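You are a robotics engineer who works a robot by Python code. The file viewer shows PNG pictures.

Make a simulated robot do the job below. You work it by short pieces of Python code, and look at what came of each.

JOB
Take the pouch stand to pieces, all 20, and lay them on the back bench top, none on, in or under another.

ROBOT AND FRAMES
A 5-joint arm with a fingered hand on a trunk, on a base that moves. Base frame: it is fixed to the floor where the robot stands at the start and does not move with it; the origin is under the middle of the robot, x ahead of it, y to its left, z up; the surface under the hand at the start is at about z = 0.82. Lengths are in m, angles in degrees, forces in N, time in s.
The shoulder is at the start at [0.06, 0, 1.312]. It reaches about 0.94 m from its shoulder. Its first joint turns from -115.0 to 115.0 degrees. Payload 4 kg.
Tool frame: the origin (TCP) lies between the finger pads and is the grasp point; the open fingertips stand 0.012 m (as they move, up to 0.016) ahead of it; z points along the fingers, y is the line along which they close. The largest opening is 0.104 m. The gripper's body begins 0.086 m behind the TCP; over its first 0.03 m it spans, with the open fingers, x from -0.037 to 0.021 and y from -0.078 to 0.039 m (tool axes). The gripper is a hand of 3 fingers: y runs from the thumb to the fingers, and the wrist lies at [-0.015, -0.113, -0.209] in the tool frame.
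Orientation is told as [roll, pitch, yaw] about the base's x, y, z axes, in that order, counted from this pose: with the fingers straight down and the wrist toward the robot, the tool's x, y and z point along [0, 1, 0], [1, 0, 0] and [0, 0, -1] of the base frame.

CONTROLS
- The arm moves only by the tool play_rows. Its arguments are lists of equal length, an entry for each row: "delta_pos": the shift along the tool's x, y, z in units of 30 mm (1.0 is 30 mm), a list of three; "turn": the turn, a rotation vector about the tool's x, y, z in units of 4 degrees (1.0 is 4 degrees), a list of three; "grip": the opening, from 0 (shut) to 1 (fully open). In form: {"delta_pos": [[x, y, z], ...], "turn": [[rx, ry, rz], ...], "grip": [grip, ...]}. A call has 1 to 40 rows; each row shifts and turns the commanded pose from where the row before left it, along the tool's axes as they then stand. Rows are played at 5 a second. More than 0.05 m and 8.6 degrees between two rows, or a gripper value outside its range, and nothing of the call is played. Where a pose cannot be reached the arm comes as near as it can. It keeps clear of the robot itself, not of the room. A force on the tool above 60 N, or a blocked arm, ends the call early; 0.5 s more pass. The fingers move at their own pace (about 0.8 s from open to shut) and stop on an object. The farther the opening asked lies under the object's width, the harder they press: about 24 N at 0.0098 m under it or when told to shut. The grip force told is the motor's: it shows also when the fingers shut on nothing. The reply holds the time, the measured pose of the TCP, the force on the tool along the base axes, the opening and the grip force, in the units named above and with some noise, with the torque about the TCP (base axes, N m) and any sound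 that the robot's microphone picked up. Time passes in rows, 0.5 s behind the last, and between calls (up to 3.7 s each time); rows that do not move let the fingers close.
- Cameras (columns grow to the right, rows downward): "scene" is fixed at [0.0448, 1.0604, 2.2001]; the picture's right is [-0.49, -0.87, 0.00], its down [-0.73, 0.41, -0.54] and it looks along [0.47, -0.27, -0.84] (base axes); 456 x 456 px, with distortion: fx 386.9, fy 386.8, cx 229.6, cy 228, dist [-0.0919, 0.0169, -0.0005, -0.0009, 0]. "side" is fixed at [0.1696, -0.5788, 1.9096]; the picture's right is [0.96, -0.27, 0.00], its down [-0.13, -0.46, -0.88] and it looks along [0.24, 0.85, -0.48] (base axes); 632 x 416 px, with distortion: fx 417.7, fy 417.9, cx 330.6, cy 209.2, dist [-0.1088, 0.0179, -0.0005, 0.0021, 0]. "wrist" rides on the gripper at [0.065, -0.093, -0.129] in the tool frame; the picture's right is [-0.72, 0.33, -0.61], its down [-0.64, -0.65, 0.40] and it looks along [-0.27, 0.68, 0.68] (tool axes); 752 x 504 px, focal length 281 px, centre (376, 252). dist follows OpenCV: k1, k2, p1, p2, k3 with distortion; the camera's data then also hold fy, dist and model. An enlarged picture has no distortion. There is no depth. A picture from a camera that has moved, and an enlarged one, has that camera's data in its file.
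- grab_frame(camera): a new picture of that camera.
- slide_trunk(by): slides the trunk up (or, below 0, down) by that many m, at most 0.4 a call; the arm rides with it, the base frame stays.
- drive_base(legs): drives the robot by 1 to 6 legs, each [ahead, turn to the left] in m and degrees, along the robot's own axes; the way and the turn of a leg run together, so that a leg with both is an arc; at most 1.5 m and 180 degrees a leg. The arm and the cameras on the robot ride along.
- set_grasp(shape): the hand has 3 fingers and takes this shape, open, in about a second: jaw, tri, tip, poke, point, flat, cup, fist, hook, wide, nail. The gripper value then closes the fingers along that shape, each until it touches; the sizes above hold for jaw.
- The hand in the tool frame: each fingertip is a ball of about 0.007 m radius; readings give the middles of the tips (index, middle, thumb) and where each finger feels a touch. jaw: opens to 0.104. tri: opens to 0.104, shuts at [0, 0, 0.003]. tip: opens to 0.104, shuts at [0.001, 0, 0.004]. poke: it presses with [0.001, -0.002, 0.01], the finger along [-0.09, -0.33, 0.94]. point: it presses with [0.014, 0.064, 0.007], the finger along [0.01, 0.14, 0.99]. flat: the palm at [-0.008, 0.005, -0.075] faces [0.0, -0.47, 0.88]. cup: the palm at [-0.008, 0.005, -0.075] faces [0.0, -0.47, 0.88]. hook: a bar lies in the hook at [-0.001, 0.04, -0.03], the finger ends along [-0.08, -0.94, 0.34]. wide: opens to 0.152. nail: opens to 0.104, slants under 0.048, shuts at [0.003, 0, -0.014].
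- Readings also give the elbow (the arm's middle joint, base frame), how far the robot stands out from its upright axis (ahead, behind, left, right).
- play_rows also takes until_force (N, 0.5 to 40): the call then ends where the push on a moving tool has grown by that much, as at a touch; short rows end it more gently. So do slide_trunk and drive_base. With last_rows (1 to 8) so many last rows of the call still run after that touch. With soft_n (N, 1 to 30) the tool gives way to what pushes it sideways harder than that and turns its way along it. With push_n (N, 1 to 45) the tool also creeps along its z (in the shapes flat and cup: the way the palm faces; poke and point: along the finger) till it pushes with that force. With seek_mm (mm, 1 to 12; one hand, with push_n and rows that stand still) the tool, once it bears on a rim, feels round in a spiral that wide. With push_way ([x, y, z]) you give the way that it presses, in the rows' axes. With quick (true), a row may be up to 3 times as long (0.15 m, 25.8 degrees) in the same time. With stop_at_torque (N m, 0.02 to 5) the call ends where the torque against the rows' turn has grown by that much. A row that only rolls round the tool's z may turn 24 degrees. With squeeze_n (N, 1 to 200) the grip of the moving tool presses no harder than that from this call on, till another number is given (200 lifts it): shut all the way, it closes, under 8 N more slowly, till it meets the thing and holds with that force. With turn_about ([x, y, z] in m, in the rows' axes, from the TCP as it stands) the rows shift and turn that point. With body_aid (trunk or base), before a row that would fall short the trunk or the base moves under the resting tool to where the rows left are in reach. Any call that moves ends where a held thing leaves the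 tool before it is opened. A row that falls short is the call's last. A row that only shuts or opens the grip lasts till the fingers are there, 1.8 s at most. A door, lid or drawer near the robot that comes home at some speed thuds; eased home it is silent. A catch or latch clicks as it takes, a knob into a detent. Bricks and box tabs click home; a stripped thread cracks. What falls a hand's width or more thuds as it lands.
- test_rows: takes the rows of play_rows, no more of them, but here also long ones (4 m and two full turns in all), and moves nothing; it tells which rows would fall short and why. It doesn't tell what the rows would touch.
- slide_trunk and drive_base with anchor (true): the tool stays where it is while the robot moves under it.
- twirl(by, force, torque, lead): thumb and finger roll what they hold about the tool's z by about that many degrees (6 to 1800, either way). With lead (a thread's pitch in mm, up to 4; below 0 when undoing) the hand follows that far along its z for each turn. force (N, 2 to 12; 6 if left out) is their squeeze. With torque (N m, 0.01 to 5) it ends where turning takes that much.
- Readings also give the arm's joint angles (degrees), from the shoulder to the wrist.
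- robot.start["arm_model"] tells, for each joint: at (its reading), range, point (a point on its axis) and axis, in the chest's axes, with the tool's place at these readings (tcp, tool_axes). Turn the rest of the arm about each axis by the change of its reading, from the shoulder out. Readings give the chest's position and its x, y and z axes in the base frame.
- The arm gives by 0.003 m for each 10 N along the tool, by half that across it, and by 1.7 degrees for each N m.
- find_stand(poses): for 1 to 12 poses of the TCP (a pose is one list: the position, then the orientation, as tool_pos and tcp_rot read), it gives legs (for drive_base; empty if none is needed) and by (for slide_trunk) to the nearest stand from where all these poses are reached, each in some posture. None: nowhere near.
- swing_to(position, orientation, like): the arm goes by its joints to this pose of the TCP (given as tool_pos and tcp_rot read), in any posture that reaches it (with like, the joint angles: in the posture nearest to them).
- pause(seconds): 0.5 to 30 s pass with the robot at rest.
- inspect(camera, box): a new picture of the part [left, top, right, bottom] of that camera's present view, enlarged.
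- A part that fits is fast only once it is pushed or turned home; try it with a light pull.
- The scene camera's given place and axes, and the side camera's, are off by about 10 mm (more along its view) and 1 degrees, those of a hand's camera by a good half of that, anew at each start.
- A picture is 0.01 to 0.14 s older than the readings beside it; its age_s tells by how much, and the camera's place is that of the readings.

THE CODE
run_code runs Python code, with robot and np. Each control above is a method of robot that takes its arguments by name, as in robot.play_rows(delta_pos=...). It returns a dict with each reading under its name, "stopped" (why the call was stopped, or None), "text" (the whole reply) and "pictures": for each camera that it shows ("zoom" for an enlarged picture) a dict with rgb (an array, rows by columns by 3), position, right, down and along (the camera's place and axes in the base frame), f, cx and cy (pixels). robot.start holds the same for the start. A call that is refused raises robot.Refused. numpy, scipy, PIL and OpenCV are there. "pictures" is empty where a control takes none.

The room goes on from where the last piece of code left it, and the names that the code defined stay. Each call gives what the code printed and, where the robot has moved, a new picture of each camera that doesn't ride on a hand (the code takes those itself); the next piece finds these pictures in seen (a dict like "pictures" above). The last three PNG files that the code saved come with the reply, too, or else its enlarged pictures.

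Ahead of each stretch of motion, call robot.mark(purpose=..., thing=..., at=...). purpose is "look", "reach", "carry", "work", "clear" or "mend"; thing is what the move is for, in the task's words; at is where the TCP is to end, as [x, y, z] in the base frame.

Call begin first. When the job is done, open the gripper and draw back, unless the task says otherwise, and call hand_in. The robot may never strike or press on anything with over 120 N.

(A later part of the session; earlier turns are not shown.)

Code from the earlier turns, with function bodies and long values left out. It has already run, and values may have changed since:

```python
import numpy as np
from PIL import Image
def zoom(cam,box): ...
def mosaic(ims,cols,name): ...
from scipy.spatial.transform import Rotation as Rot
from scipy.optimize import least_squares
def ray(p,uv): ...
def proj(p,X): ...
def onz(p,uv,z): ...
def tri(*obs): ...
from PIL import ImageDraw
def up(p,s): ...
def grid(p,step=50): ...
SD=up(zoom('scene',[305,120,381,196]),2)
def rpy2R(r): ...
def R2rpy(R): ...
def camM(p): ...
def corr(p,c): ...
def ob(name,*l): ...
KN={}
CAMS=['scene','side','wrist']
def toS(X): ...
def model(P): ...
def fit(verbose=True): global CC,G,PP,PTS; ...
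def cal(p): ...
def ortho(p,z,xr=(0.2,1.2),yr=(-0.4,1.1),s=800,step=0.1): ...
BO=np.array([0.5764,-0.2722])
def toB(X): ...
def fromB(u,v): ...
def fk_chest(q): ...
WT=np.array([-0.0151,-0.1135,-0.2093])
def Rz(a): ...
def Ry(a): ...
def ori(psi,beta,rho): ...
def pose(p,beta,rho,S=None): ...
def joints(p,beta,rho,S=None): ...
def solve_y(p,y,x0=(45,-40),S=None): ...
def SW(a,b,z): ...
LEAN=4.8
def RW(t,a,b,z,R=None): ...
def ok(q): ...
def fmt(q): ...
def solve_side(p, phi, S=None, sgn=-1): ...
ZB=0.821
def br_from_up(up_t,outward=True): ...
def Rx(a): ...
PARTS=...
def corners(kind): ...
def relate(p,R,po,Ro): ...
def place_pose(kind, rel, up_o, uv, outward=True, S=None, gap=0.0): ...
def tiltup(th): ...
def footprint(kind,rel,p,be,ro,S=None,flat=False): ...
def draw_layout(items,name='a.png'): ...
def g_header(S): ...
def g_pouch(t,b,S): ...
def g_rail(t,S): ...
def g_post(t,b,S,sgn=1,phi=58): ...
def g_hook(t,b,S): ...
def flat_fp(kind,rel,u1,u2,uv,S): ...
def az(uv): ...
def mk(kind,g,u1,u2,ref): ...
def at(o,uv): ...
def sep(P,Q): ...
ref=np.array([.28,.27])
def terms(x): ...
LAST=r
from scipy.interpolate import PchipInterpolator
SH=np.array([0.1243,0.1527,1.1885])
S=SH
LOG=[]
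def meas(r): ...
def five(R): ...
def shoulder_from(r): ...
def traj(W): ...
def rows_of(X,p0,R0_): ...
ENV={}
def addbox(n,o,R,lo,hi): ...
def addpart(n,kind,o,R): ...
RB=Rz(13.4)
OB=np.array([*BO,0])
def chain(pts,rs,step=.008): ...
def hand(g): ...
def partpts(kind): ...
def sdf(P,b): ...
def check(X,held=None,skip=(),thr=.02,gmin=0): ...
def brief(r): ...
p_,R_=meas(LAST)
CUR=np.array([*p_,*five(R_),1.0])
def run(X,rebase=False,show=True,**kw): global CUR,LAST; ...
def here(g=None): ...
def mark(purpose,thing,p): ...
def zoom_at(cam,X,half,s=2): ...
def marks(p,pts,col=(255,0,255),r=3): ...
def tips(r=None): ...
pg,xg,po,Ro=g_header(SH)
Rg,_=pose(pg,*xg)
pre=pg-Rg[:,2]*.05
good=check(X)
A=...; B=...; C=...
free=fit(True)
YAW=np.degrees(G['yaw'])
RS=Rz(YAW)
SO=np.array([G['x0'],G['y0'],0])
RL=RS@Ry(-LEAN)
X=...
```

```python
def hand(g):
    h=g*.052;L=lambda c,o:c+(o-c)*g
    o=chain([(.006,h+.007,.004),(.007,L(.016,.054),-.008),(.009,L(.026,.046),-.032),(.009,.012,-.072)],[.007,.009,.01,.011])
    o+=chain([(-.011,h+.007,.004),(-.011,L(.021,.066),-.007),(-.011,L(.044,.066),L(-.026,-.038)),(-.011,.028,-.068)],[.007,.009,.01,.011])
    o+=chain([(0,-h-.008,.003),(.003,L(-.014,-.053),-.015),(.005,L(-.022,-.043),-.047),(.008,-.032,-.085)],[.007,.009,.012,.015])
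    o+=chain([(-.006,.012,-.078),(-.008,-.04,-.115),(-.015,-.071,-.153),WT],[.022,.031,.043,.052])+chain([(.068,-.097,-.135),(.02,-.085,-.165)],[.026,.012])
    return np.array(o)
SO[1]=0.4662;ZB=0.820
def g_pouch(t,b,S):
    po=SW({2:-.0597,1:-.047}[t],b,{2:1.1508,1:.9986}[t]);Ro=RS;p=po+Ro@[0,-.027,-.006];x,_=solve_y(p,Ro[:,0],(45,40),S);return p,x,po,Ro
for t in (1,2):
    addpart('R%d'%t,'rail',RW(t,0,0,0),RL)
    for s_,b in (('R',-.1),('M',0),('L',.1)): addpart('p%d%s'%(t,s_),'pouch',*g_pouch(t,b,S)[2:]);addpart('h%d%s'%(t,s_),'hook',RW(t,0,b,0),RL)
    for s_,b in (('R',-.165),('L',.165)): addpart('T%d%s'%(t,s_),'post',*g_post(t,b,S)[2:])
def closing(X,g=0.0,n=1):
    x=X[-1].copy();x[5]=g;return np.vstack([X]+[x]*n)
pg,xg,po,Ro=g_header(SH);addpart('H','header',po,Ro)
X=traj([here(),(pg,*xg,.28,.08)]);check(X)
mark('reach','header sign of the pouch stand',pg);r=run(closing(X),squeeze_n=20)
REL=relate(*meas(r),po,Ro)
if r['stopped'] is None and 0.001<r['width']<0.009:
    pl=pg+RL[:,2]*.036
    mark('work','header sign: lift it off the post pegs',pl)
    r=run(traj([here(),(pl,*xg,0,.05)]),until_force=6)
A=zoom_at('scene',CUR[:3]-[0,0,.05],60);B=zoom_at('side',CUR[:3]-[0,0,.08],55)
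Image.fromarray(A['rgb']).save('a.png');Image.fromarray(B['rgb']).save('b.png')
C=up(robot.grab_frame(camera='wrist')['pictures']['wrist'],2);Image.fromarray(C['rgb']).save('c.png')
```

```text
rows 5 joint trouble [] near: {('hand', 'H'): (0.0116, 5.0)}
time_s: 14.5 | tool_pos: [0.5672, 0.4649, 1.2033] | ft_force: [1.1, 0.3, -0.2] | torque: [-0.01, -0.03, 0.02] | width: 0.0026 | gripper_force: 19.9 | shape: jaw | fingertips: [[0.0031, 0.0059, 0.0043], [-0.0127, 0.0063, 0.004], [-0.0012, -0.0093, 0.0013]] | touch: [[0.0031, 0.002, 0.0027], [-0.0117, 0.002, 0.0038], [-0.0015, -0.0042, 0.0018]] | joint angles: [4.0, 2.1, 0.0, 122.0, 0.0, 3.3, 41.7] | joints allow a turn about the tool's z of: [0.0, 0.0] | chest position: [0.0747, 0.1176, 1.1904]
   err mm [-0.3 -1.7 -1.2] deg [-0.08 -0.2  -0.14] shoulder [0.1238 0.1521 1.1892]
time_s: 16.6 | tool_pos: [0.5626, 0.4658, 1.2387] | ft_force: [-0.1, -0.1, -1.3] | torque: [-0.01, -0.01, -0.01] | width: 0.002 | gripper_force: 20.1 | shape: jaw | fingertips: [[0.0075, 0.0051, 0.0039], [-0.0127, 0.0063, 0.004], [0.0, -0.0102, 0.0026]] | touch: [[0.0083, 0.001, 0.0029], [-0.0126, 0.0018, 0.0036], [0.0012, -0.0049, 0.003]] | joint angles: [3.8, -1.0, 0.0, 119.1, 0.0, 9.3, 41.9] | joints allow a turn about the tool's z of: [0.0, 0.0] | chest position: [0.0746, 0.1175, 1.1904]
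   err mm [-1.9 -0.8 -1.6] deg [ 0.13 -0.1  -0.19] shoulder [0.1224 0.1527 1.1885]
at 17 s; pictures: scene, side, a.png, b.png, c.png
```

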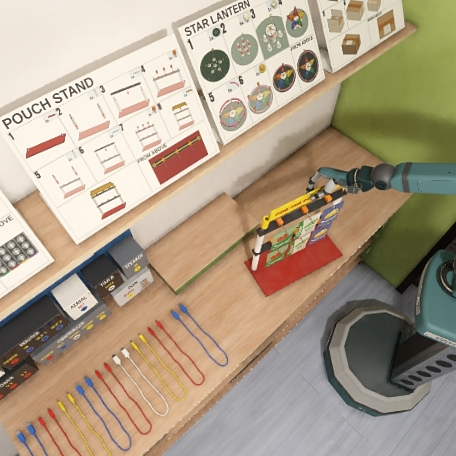

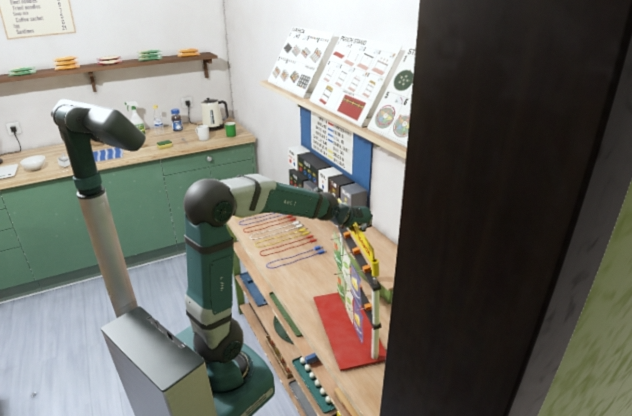

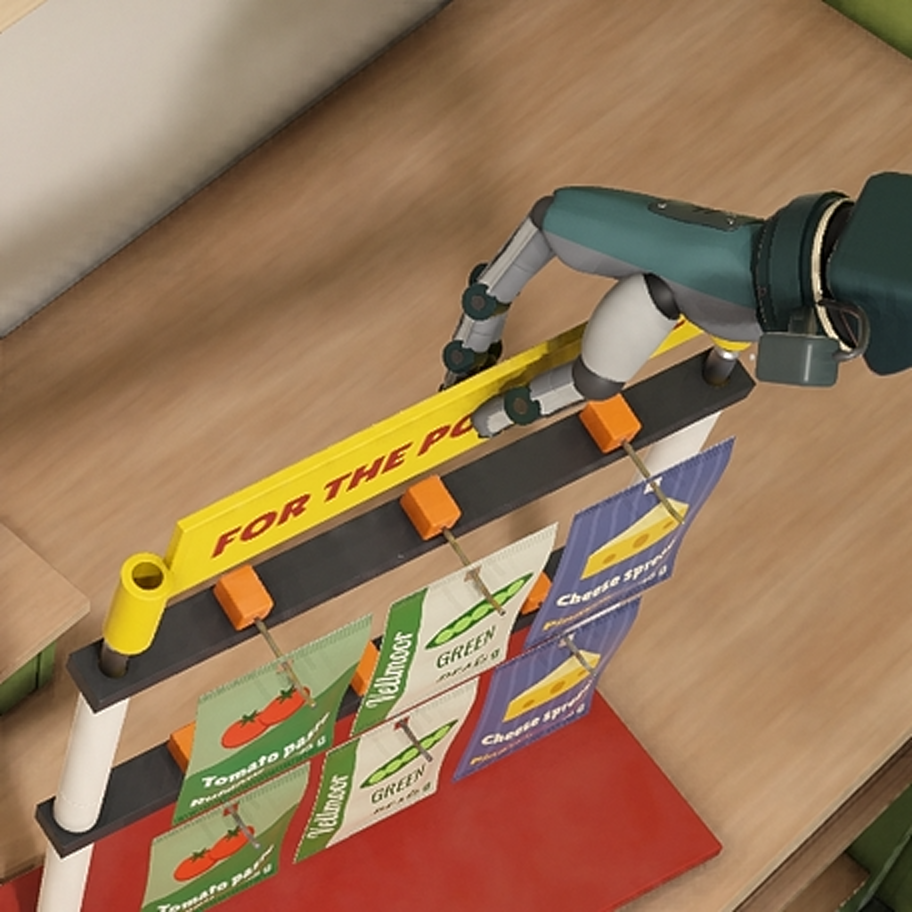

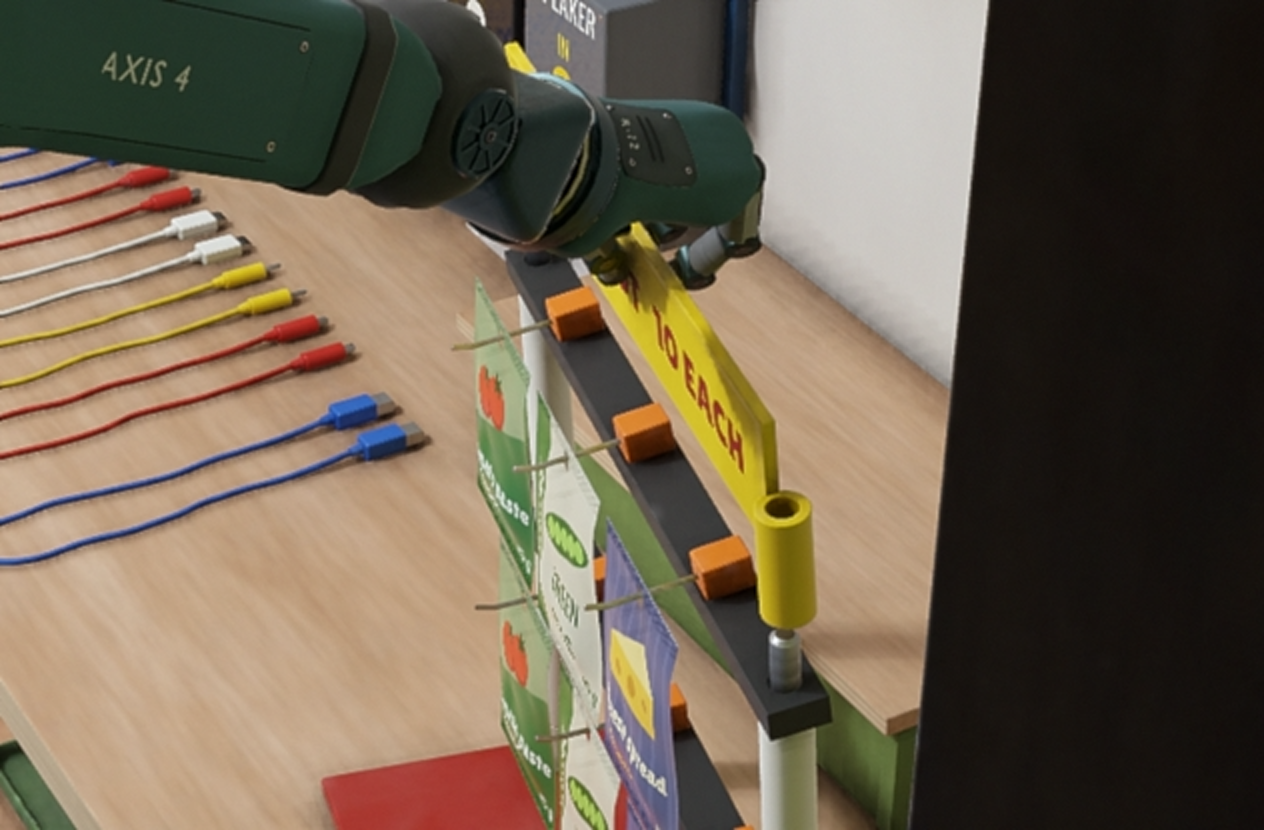

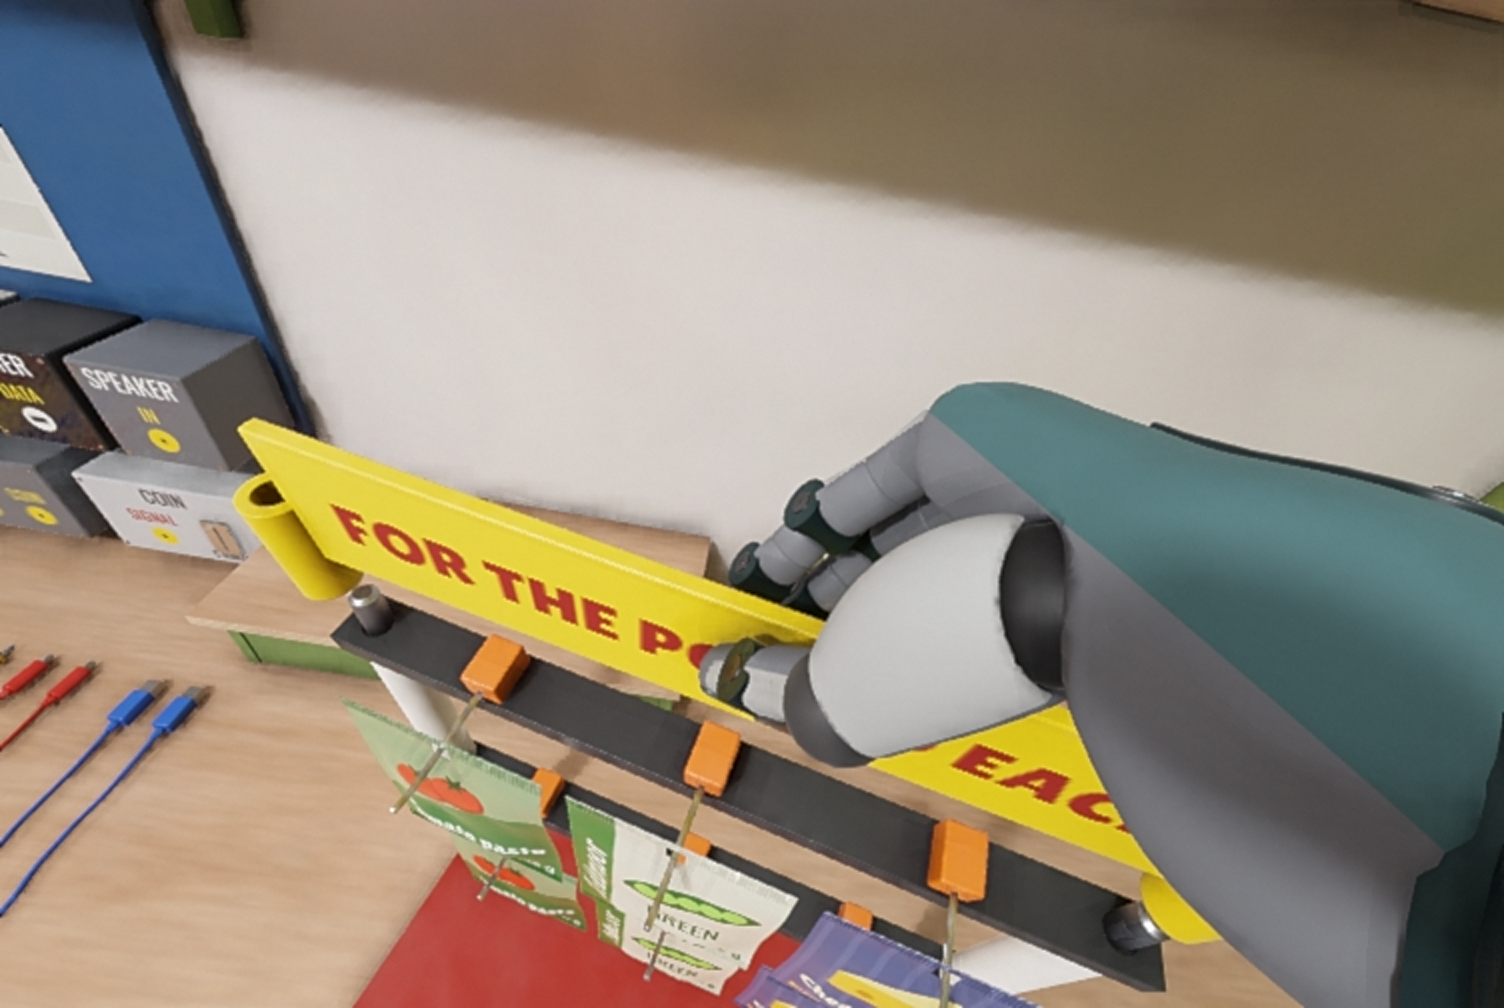

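```python
def fitpose(obs,po,Ro,sp=.01,sr=10):
    def res(x):
        R=Rot.from_rotvec(x[3:]).as_matrix()@Ro;r=[]
        for L,q,uv in obs:
            X=po+x[:3]+R@np.array(L,float);r+=list((proj(q,X)[0]-uv)/q['f']*np.linalg.norm(X-q['position'])/.001)
        return np.array(r+list(x[:3]/sp)+list(x[3:]/np.radians(sr)))
    obs=[(L,cal(p),np.array(uv,float)) for L,p,uv in obs]
    s=least_squares(res,np.zeros(6),loss='soft_l1');x=s.x
    print('shift mm',(x[:3]*1000).round(1),'turn',np.degrees(x[3:]).round(1),'res mm',s.fun[:-6].round(1))
    return po+x[:3],Rot.from_rotvec(x[3:]).as_matrix()@Ro
p,R=meas(LAST)
po2,Ro2=fitpose([((0,.165,.0505),A,(146,573)),((0,.165,.0505),C,(266,493)),((0,-.165,.0505),B,(783,507)),((-.0025,.155,.0845),C,(240,429)),((.0025,.155,.0845),C,(253,419)),((-.0025,.155,.0845),A,(186,527)),((-.0025,-.155,.0845),B,(761,421)),((.0025,-.155,.0845),B,(775,419))],p+R@REL[0],R@REL[1])
REL=relate(p,R,po2,Ro2);print(REL)
PARTS['header']=[((-.0025,-.155,.028),(.0025,.155,.085)),((-.0115,.154,0),(.0115,.177,.051)),((-.0115,-.177,0),(.0115,-.154,.051))]
PARTS['post']=[((-.011,-.011,0),(.011,.011,.141)),((-.006,-.006,.141),(.006,.006,.183))]
for t in (1,2):
    for s_,b in (('R',-.165),('L',.165)): addpart('T%d%s'%(t,s_),'post',*g_post(t,b,S)[2:])
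ENV.pop('H')
for th in (55,60,64):
    pp,be,ro=place_pose('header',REL,tiltup(th),(.257,.392));Rp,_=pose(pp,be,ro)
    print(th,pp,be,ro,fmt(joints(pp,be,ro)[0]),[((hand(g)[:,:3]@Rp.T+pp)[:,2]-hand(g)[:,3]).min()-ZB for g in (.05,.2)])
    print(flat_fp('header',REL,tiltup(th),tiltup(90),(.257,.392),SH)[0].round(3).tolist())
pp,be,ro=place_pose('header',REL,tiltup(60),(.257,.392),gap=.012)
X=traj([here(),(CUR[:3]+[.015,-.015,.025],CUR[3],CUR[4]+2,0,.12),(np.array([.70,.20,1.21]),44,90,0,.25),(pp+[-.02,0,.09],be,ro-3,0,.22),(pp,be,ro,0,.12)])
check(X,('header',REL),thr=.04,gmin=.05)
```

```text
shift mm [-1.1  1.1  1.4] turn [ 0.8 -0.4  1.5] res mm [ 0.8  1.6  2.6 -0.2 -0.2  0.2 -0.8 -0.6  0.3 -0.5 -0.1  1.5  0.4  0.2 -0.1 -0.3]
(array([-0.0307, -0.0008,  0.0543]), array([[ 0.0248,  0.8562,  0.5161],
       [ 0.9996, -0.027 , -0.0032],
       [ 0.0112,  0.516 , -0.8565]]))
55 [0.8868 0.0561 0.8644] 26.679862176871687 142.10954743216672 [ 44  72  58  23 142] [np.float64(0.007698261346981483), np.float64(0.005890724873297226)]
[[0.086, 0.464], [0.355, 0.234], [0.41, 0.298], [0.141, 0.528]]
60 [0.8847 0.0571 0.8603] 29.346427899910466 151.1316329604239 [ 43  72  62  18 151] [np.float64(0.00026852420621115147), np.float64(-0.001805347476299124)]
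[[0.079, 0.443], [0.376, 0.25], [0.422, 0.322], [0.126, 0.515]]
64 [0.8833 0.0579 0.8568] 31.853440012638135 157.26151871813806 [ 43  71  64  13 157] [np.float64(-0.005734270900997207), np.float64(-0.008009940069714117)]
[[0.076, 0.43], [0.389, 0.263], [0.429, 0.338], [0.116, 0.505]]
rows 26 joint trouble [] near: {('part', 'R2'): (0.0353, 0.0), ('part', 'p2R'): (0.0341, 0.0), ('part', 'p2L'): (0.0336, 0.0), ('part', 'T2R'): (0.0072, 0.0), ('part', 'T2L'): (0.0131, 0.0), ('part', 'wall'): (0.0178, 26.0), ('hand', 'bench'): (0.0113, 26.0), ('part', 'bench'): (0.011, 26.0)}
at 17 s; pictures: none, as the robot has not moved
```

```python
SB_=toB(SH)
def mkrel(kind,rel,u1,u2,ref):
    P,pp,be,ro=flat_fp(kind,rel,u1,u2,ref,SH);return dict(P=P-ref,t=toB(pp)-ref,a=az(ref),be=be,z=pp[2])
O=[('H',1,mkrel('header',REL,tiltup(58),tiltup(90),ref))]
for n,t,b in [('p2R',2,-.1),('p2M',2,0),('p2L',2,.1),('p1R',1,-.1),('p1M',1,0),('p1L',1,.1)]: O.append((n,3-t,mk('pouch',g_pouch(t,b,SH),tiltup(65),tiltup(90),ref)))
O+=[('R2',1,mk('rail',g_rail(2,SH),(0,0,1),(0,0,1),ref)),('R1',2,mk('rail',g_rail(1,SH),(0,0,1),(0,0,1),ref))]
BASEP=np.array([toB(PTS[k]) for k in('bFR','bFL','bBL','bBR')])
starts=[[[.257,.392],[.077,.32],[.2,.25],[.459,.445],[.077,.165],[.198,.1],[.642,.437],[.432,.255],[.555,.251]],
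 [[.22,.39],[.077,.29],[.2,.22],[.43,.445],[.077,.12],[.6,.45],[.24,.08],[.432,.255],[.555,.251]],
 [[.18,.39],[.077,.24],[.21,.22],[.38,.445],[.077,.09],[.52,.45],[.65,.45],[.40,.22],[.52,.26]]]
for x0,nm in zip(starts,'abc'):
    s=least_squares(lambda x:np.minimum(terms(x)-.035,0),np.ravel(x0),max_nfev=60);x=s.x.reshape(-1,2)
    print(terms(s.x).min().round(3),x.round(3).tolist());draw_layout([(n,*at(o,uv)) for (n,_,o),uv in zip(O,x)],nm+'.png')
```

```text
0.021 [[0.267, 0.393], [0.081, 0.335], [0.209, 0.26], [0.459, 0.44], [0.078, 0.174], [0.208, 0.108], [0.641, 0.444], [0.431, 0.246], [0.55, 0.243]]
0.019 [[0.271, 0.393], [0.081, 0.341], [0.211, 0.262], [0.445, 0.441], [0.078, 0.182], [0.639, 0.44], [0.207, 0.108], [0.434, 0.245], [0.55, 0.242]]
0.024 [[0.213, 0.368], [0.083, 0.267], [0.222, 0.186], [0.33, 0.45], [0.089, 0.109], [0.482, 0.442], [0.643, 0.414], [0.359, 0.184], [0.551, 0.246]]
at 17 s; pictures: a.png, b.png, c.png
```

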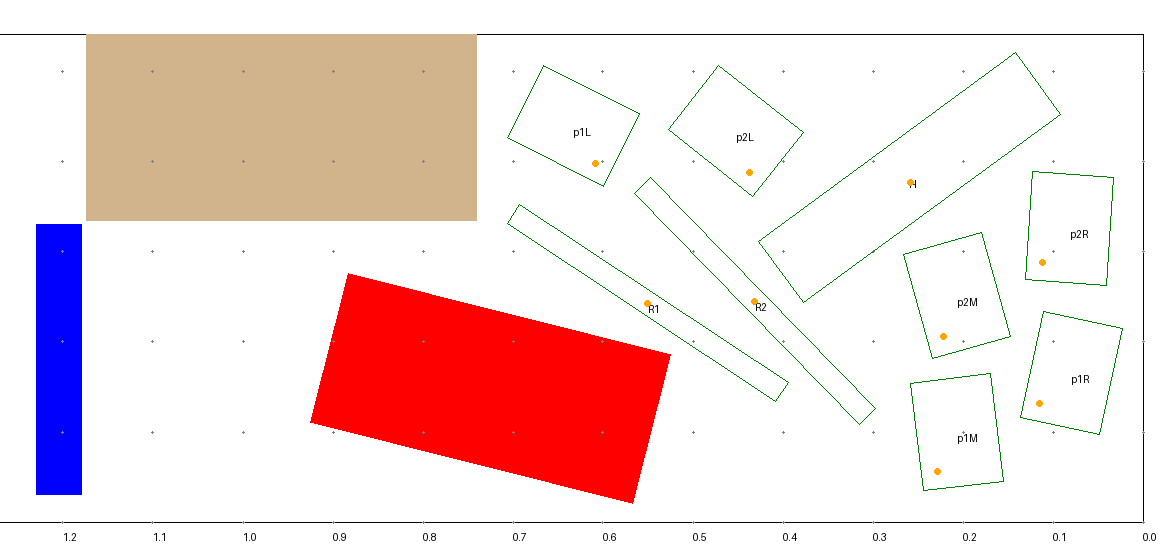

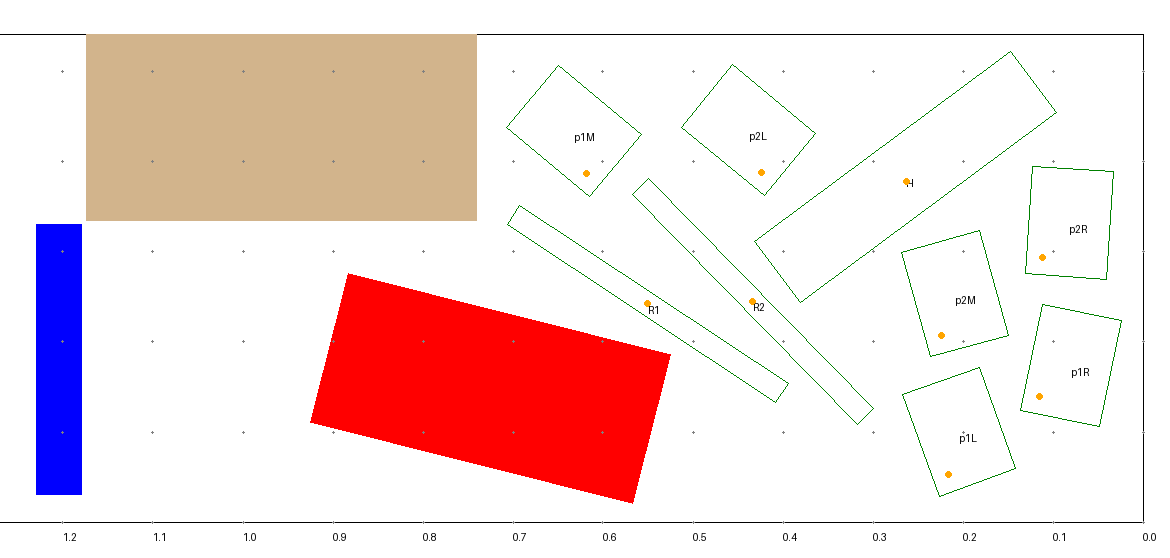

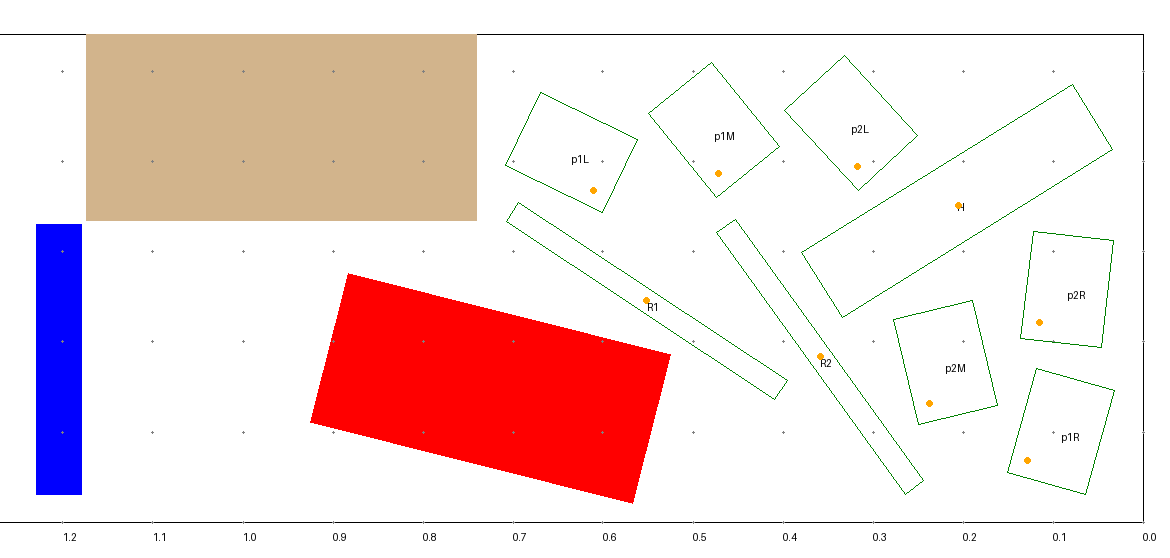

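```python
pp,be,ro=place_pose('header',REL,tiltup(57),(.263,.388),gap=.010)
X=traj([here(),(CUR[:3]+[.012,-.010,.03],CUR[3],CUR[4]+1,0,.12),(np.array([.70,.20,1.21]),44,90,0,.25),(pp+[-.02,0,.09],be,ro-3,0,.22),(pp,be,ro,0,.12)])
if check(X,('header',REL),thr=.03,gmin=.05):
    mark('carry','header sign to the bench top',pp-[0,0,.01]);r=run(X)
    if r['stopped'] is None: r=run(traj([here(),(pp-[0,0,.011],be,ro,0,.025)]),until_force=1.5)
A=zoom_at('scene',CUR[:3],60)
Image.fromarray(A['rgb']).save('a.png')
C=up(robot.grab_frame(camera='wrist')['pictures']['wrist'],2);Image.fromarray(C['rgb']).save('c.png')
```

```text
rows 26 joint trouble [] near: {('part', 'T2R'): (0.0072, 0.0), ('part', 'T2L'): (0.0131, 0.0), ('part', 'wall'): (0.0127, 26.0), ('part', 'bench'): (0.009, 26.0), ('hand', 'bench'): (0.0137, 26.0)}
time_s: 22.3 | tool_pos: [0.88, 0.0593, 0.8711] | ft_force: [0.2, 0.7, -1.2] | torque: [0.0, 0.02, -0.02] | width: 0.0016 | gripper_force: 19.7 | shape: jaw | fingertips: [[0.0031, 0.0059, 0.004], [-0.0117, 0.0059, 0.0033], [-0.0008, -0.0091, 0.0015]] | touch: [[0.0042, 0.0026, 0.0039], [-0.0111, 0.0002, 0.0027], [-0.0009, -0.0045, 0.0011]] | joint angles: [43.1, 69.6, 0.0, 62.5, 0.0, 20.0, 145.7] | joints allow a turn about the tool's z of: [0.0, 0.0] | chest position: [0.0749, 0.1174, 1.1905]
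   err mm [-0.7 -2.  -1.7] deg [-0.12 -0.2   0.06] shoulder [0.1228 0.1524 1.1883]
time_s: 23.5 | tool_pos: [0.8816, 0.0596, 0.8615] | ft_force: [-0.3, 0.5, -1.4] | torque: [-0.06, -0.05, 0.03] | width: 0.0015 | gripper_force: 20.1 | shape: jaw | fingertips: [[0.0031, 0.0059, 0.004], [-0.0117, 0.0059, 0.0033], [-0.0008, -0.0091, 0.0015]] | touch: [[0.0029, 0.0019, 0.0029], [-0.0107, 0.0016, 0.0036], [-0.0014, -0.0042, 0.0027]] | joint angles: [43.0, 71.1, 0.0, 61.3, 0.0, 19.6, 145.7] | joints allow a turn about the tool's z of: [0.0, 0.0] | chest position: [0.075, 0.1173, 1.1905]
   err mm [ 0.9 -1.7 -0.3] deg [-0.15 -0.24  0.08] shoulder [0.123  0.1515 1.1887]
at 23 s; pictures: scene, side, a.png, c.png
```

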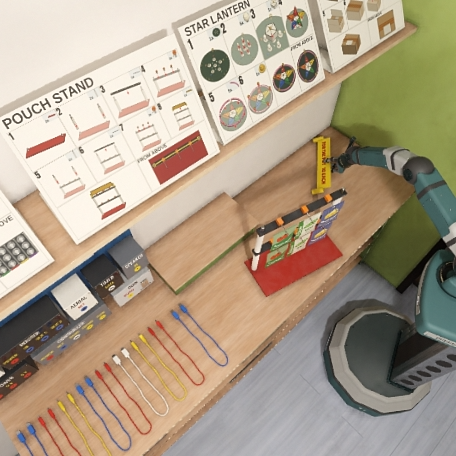

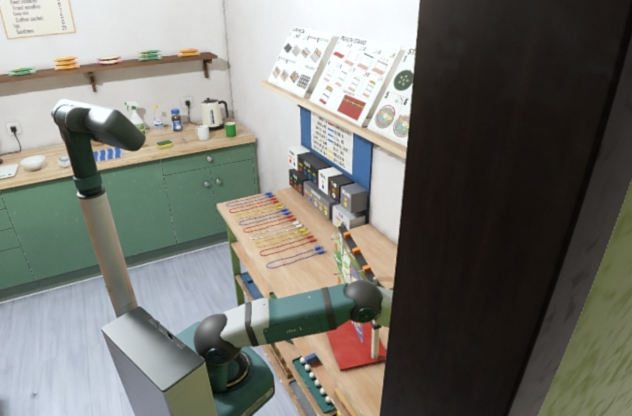

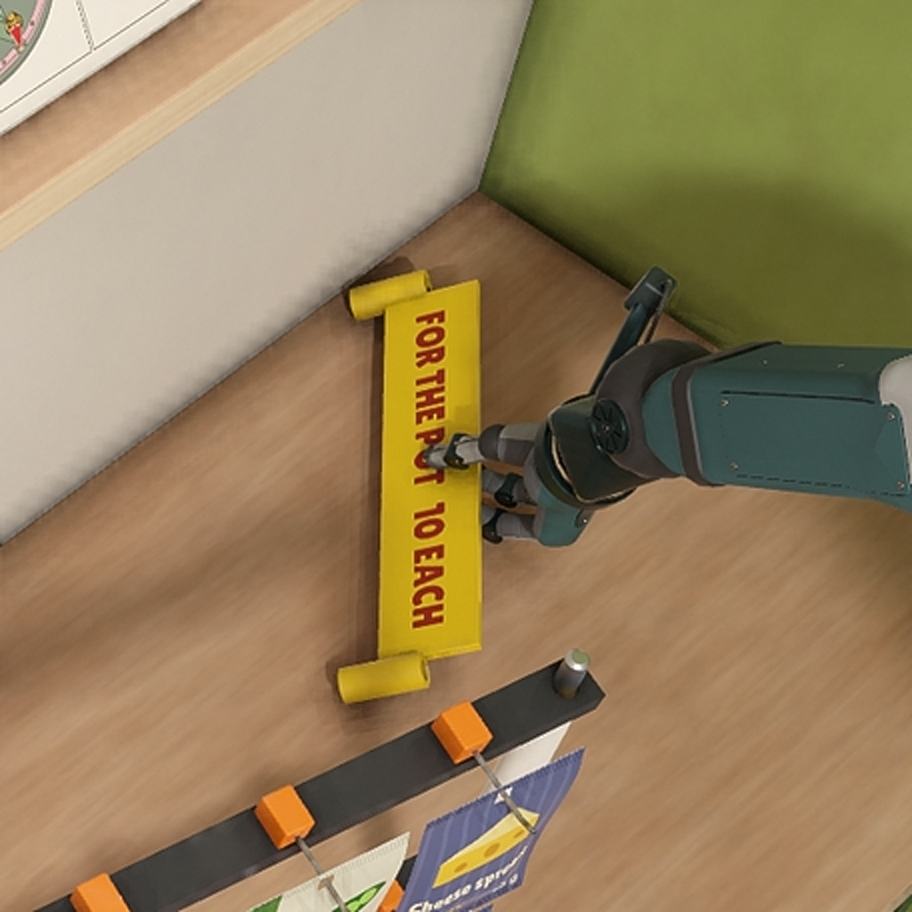

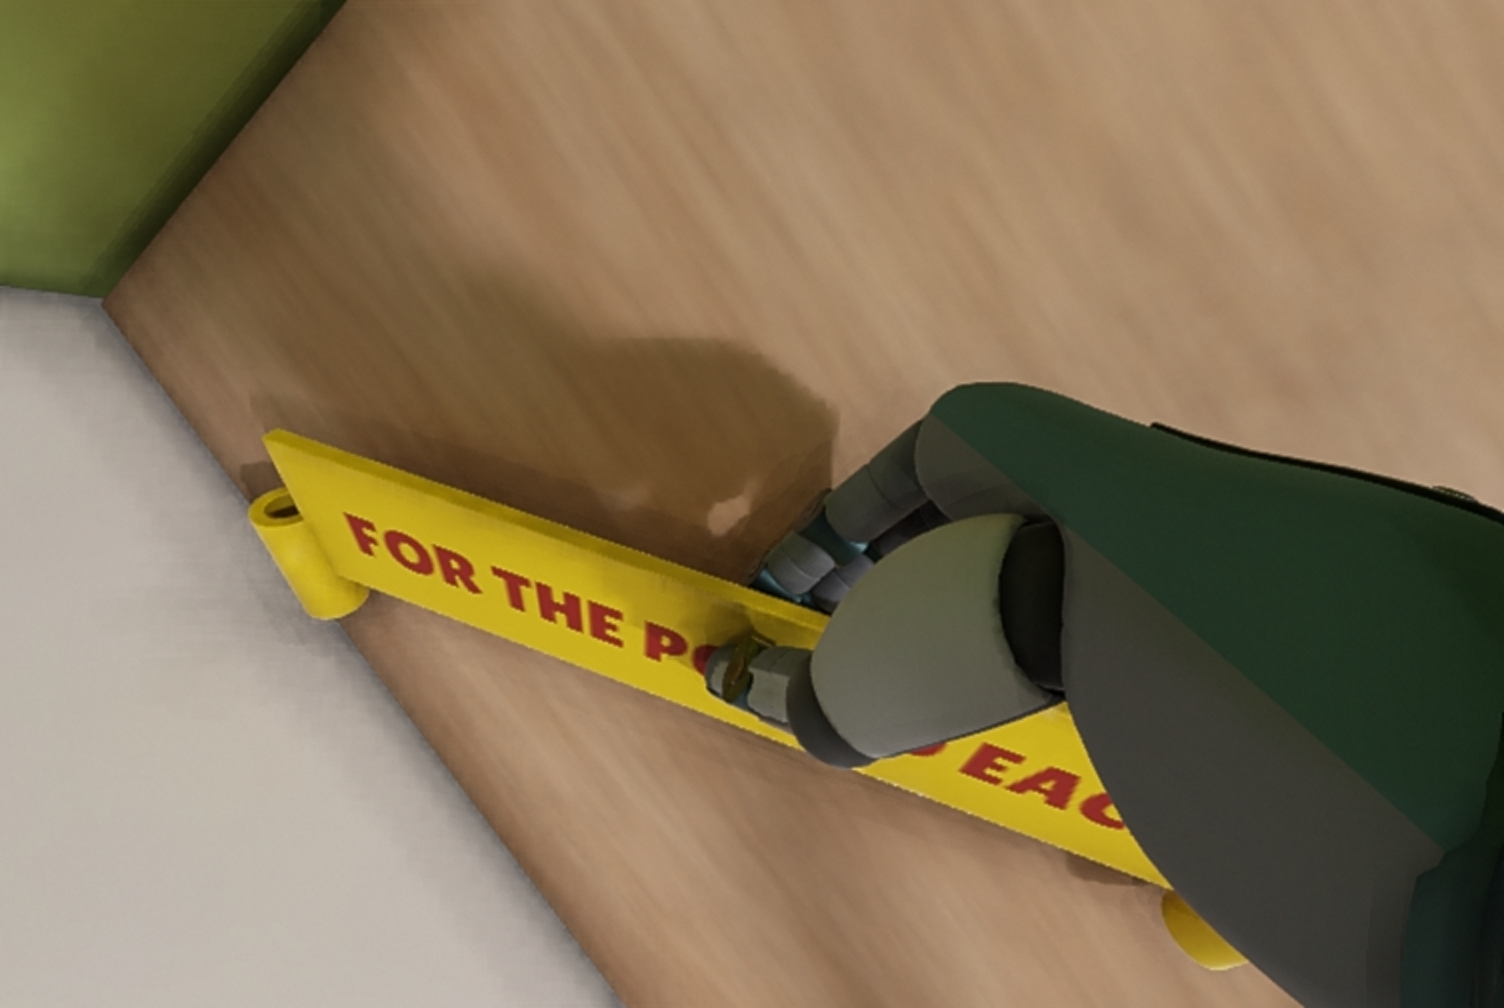

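```python
print(tri((cal(A),(479,190)),(cal(C),(103,303))))
p,R=meas(LAST)
po2,Ro2=fitpose([((0,.165,.0505),C,(277,508)),((-.0025,.155,.0845),C,(263,437)),((.0025,.155,.0845),C,(280,429)),((-.0025,.155,.0845),A,(473,280)),((-.0025,-.155,.0845),A,(474,648)),((0,-.165,.0505),A,(423,670))],p+R@REL[0],R@REL[1],sp=.003)
X=corners('header')@Ro2.T+po2;print(X[8:16,2].min(),X[16:,2].min(),toB(X).max(0),toB(X).min(0))
ob('corner',A,(479,190),C,(103,303),SD,(297,81))
Z=up(robot.inspect(camera='wrist',box=[90,200,250,330])['pictures']['zoom'],1.5);Image.fromarray(Z['rgb']).save('a.png')
Z=zoom_at('scene',p,38);Image.fromarray(Z['rgb']).save('b.png')
```

```text
(array([ 1.1025, -0.1463,  0.818 ]), [0.0007, 0.0007])
shift mm [10.9  2.8 -0.1] turn [ 8.3 -6.8  1.9] res mm [ 0.7  0.3  0.5 -0.4 -0.4  0.2  0.4 -2.2  2.  -0.3 -1.3  0.5]
0.819053311386754 0.8158761347857946 [0.4224 0.544 ] [0.1131 0.2677]
at 23 s; pictures: a.png, b.png
```

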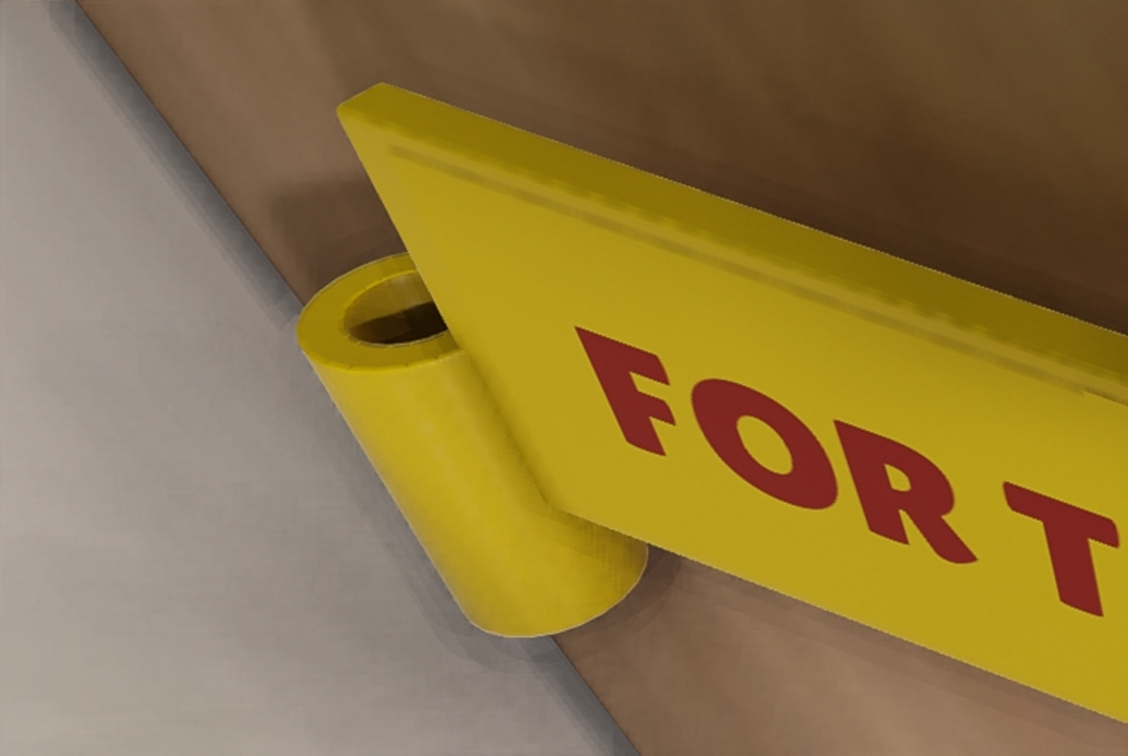

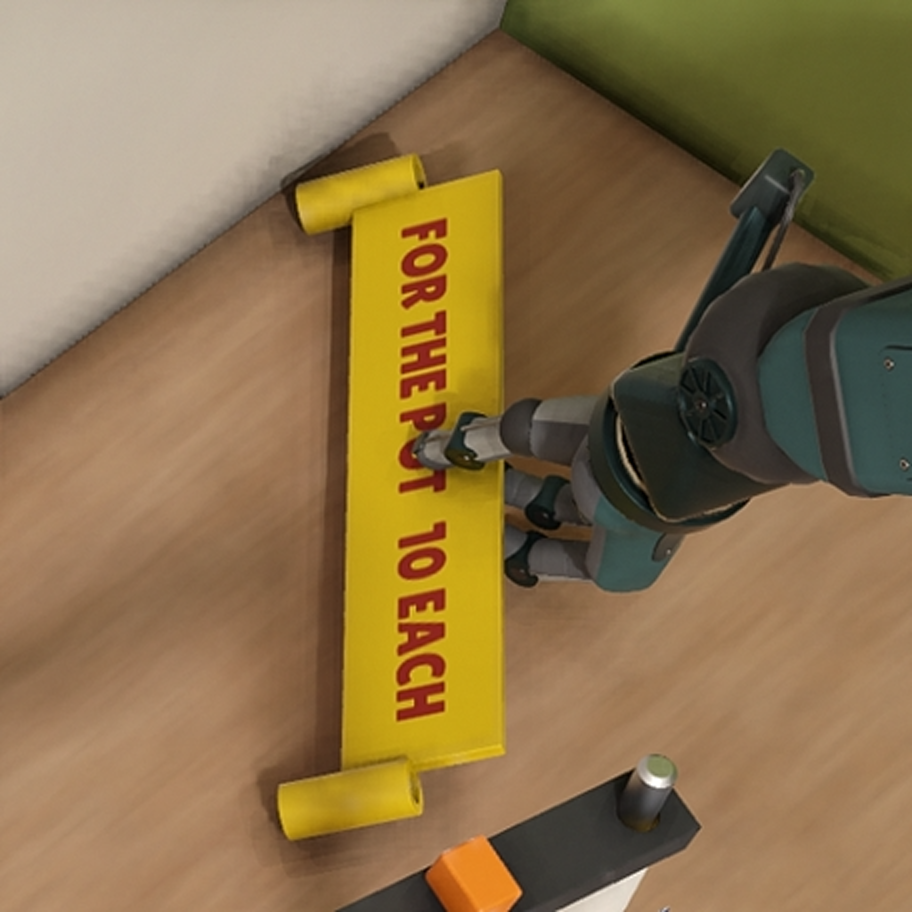

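```python
ZB=0.818;ENV.pop('bench');addbox('bench',OB,RB,(0,0,0),(.542,2,ZB))
def release_way(rel,th,back=.03,down=.010,g1=.15,g2=.25):
    p=CUR[:3].copy();R,_=pose(p,CUR[3],CUR[4]);h=(R@rel[1])[:,2].copy();h[2]=0;h/=np.linalg.norm(h)
    o=lambda t:br_from_up(rel[1]@tiltup(t))
    return [here(),(p+h*.002-[0,0,.001],*o(th-3),g1,.01),(p+h*back-[0,0,down],*o(th-15),g2,.06),(p+h*(back+.022)+[0,0,.035],*o(th-26),g2,.12)]
def g_pouch2(po,fw,d,bo=-.026,yaw=0):
    p=po+RS@[-fw,bo,-d];x,_=solve_y(p,Rz(yaw)@RS[:,0],(45,40));return p,x
for nm,b in (('p2R',-.1),('p2M',0),('p2L',.1)):
    po=g_pouch(2,b,SH)[2]
    for fw,d,yw in ((.005,.006,0),(.005,.006,7),(.008,.007,7)):
        p,x=g_pouch2(po,fw,d,yaw=yw);R,_=pose(p,*x)
        T=(np.array([[.006,0,.003],[-.011,0,.003],[0,0,.003]])@R.T+p-po)@RS
        print(nm,fw,d,yw,x.round(),'contacts b',T[:,1].round(3),'depth',(-T[:,2]).round(4),end=' ');check(np.array([[*p,*x,.16]]),skip=(nm,),thr=.012)
W=release_way(REL,57)
po=g_pouch(2,-.1,SH)[2];pg,xg=g_pouch2(po,.005,.006,yaw=4);Rg,_=pose(pg,*xg);pre=pg+np.array([0,0,.028])+RS[:,0]*.003-RS[:,1]*.004
W+=[(np.array([.66,.12,1.10]),35,75,.25,.28),(pre+[0,-.04,.02],xg[0],xg[1]+8,.22,.25),(pre,*xg,.2,.12)]
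X=traj(W);check(X,thr=.03)
```

```text
p2R 0.005 0.006 0 [40. 28.] contacts b [-0.019 -0.036 -0.025] depth [0.0071 0.0122 0.0089] rows 0 joint trouble [] near: {('hand', 'R2'): (-0.0008, 0.0), ('hand', 'h2R'): (0.0059, 0.0), ('hand', 'T2R'): (0.0034, 0.0)}
p2R 0.005 0.006 7 [39. 19.] contacts b [-0.02  -0.036 -0.025] depth [0.0077 0.0112 0.0089] rows 0 joint trouble [] near: {('hand', 'R2'): (-0.0005, 0.0), ('hand', 'h2R'): (0.0031, 0.0)}
p2R 0.008 0.007 7 [39. 19.] contacts b [-0.02  -0.036 -0.025] depth [0.0087 0.0122 0.0099] rows 0 joint trouble [] near: {('hand', 'R2'): (0.0005, 0.0), ('hand', 'h2R'): (0.0046, 0.0), ('hand', 'T2R'): (0.0116, 0.0)}
p2M 0.005 0.006 0 [45. 42.] contacts b [-0.019 -0.034 -0.025] depth [0.0058 0.0138 0.0086] rows 0 joint trouble [] near: {('hand', 'R2'): (-0.0023, 0.0), ('hand', 'h2M'): (0.0076, 0.0)}
p2M 0.005 0.006 7 [42. 32.] contacts b [-0.019 -0.035 -0.025] depth [0.0067 0.0127 0.0088] rows 0 joint trouble [] near: {('hand', 'R2'): (-0.0021, 0.0), ('hand', 'h2M'): (0.0042, 0.0)}
p2M 0.008 0.007 7 [42. 33.] contacts b [-0.019 -0.035 -0.025] depth [0.0076 0.0137 0.0098] rows 0 joint trouble [] near: {('hand', 'R2'): (-0.0011, 0.0), ('hand', 'h2M'): (0.006, 0.0)}
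p2L 0.005 0.006 0 [52. 54.] contacts b [-0.019 -0.033 -0.024] depth [0.0045 0.0154 0.0083] rows 0 joint trouble [] near: {('hand', 'R2'): (-0.0046, 0.0), ('hand', 'h2L'): (0.0091, 0.0)}
p2L 0.005 0.006 7 [46. 44.] contacts b [-0.019 -0.034 -0.025] depth [0.0056 0.0141 0.0086] rows 0 joint trouble [] near: {('hand', 'R2'): (-0.0034, 0.0), ('hand', 'h2L'): (0.0056, 0.0)}
p2L 0.008 0.007 7 [46. 44.] contacts b [-0.019 -0.034 -0.024] depth [0.0066 0.0151 0.0096] rows 0 joint trouble [] near: {('hand', 'R2'): (-0.0031, 0.0), ('hand', 'h2L'): (0.0071, 0.0)}
rows 27 joint trouble [] near: {('hand', 'bench'): (0.0034, 5.0), ('hand', 'T2R'): (0.0062, 25.7), ('hand', 'p2R'): (0.0138, 27.0), ('hand', 'R2'): (0.0215, 27.0), ('hand', 'h2R'): (0.0155, 27.0)}
at 23 s; pictures: none, as the robot has not moved
```

```python
X=traj(release_way(REL,57));check(X,thr=.01)
mark('clear','header sign',X[-1,:3]);r=run(X)
pg,xg=g_pouch2(po,.007,.005,yaw=5);pre=pg+np.array([0,0,.026])+RS[:,0]*.005-RS[:,1]*.002
X=traj([here(),(np.array([.66,.12,1.11]),35,70,.25,.28),(pre+[-.005,-.035,.03],xg[0],xg[1]+6,.22,.25),(pre,*xg,.2,.12)])
if check(X,thr=.03) and r['stopped'] is None:
    mark('reach','upper right pouch',pg);r=run(X)
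def look(X=None,h1=38,h2=35,mk=None):
    global A,B,C
    X=CUR[:3] if X is None else X
    A=zoom_at('scene',X,h1);B=zoom_at('side',X,h2);C=up(robot.grab_frame(camera='wrist')['pictures']['wrist'],2)
    for im,n in((A,'a'),(B,'b'),(C,'c')): Image.fromarray(grid(marks(im,mk) if mk is not None else im)).save(n+'.png')
look(h1=45,mk=[po+RS@[0,s*.0445,0] for s in(-1,0,1)]+list(tips()))
```

```text
rows 10 joint trouble [] near: {('hand', 'bench'): (0.0036, 5.0)}
time_s: 26.0 | tool_pos: [0.8485, 0.0195, 0.8964] | ft_force: [0.4, 0.2, 0.3] | torque: [0.0, -0.01, -0.01] | width: 0.025 | gripper_force: 0.0 | shape: jaw | fingertips: [[0.006, 0.0197, 0.004], [-0.011, 0.0195, 0.0045], [-0.0001, -0.0209, 0.003]] | joint angles: [48.7, 65.4, 0.0, 63.5, 0.0, 25.5, 85.7] | joints allow a turn about the tool's z of: [10.0, 0.0] | chest position: [0.0749, 0.1174, 1.1904]
   err mm [ 0.5 -1.4 -0.4] deg [-0.06 -0.06  0.19] shoulder [0.1229 0.1518 1.1896]
rows 19 joint trouble [] near: {('hand', 'T2R'): (0.0112, 18.0), ('hand', 'p2R'): (0.0133, 19.0), ('hand', 'R2'): (0.0206, 19.0), ('hand', 'h2R'): (0.0134, 19.0)}
time_s: 30.2 | tool_pos: [0.5348, 0.3386, 1.1712] | ft_force: [0.1, 0.4, 0.1] | torque: [-0.01, 0.02, 0.0] | width: 0.0201 | gripper_force: 0.1 | shape: jaw | fingertips: [[0.0061, 0.0179, 0.0044], [-0.0114, 0.0177, 0.0037], [0.0006, -0.0186, 0.0028]] | joint angles: [14.7, -5.4, 0.0, 128.1, 0.0, 18.3, 21.6] | joints allow a turn about the tool's z of: [0.0, 0.0] | chest position: [0.0746, 0.1175, 1.1905]
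   err mm [ 0.3 -0.4 -0.6] deg [-0.08  0.09  0.04] shoulder [0.1229 0.153  1.19  ]
at 30 s; pictures: scene, side, a.png, b.png, c.png
```

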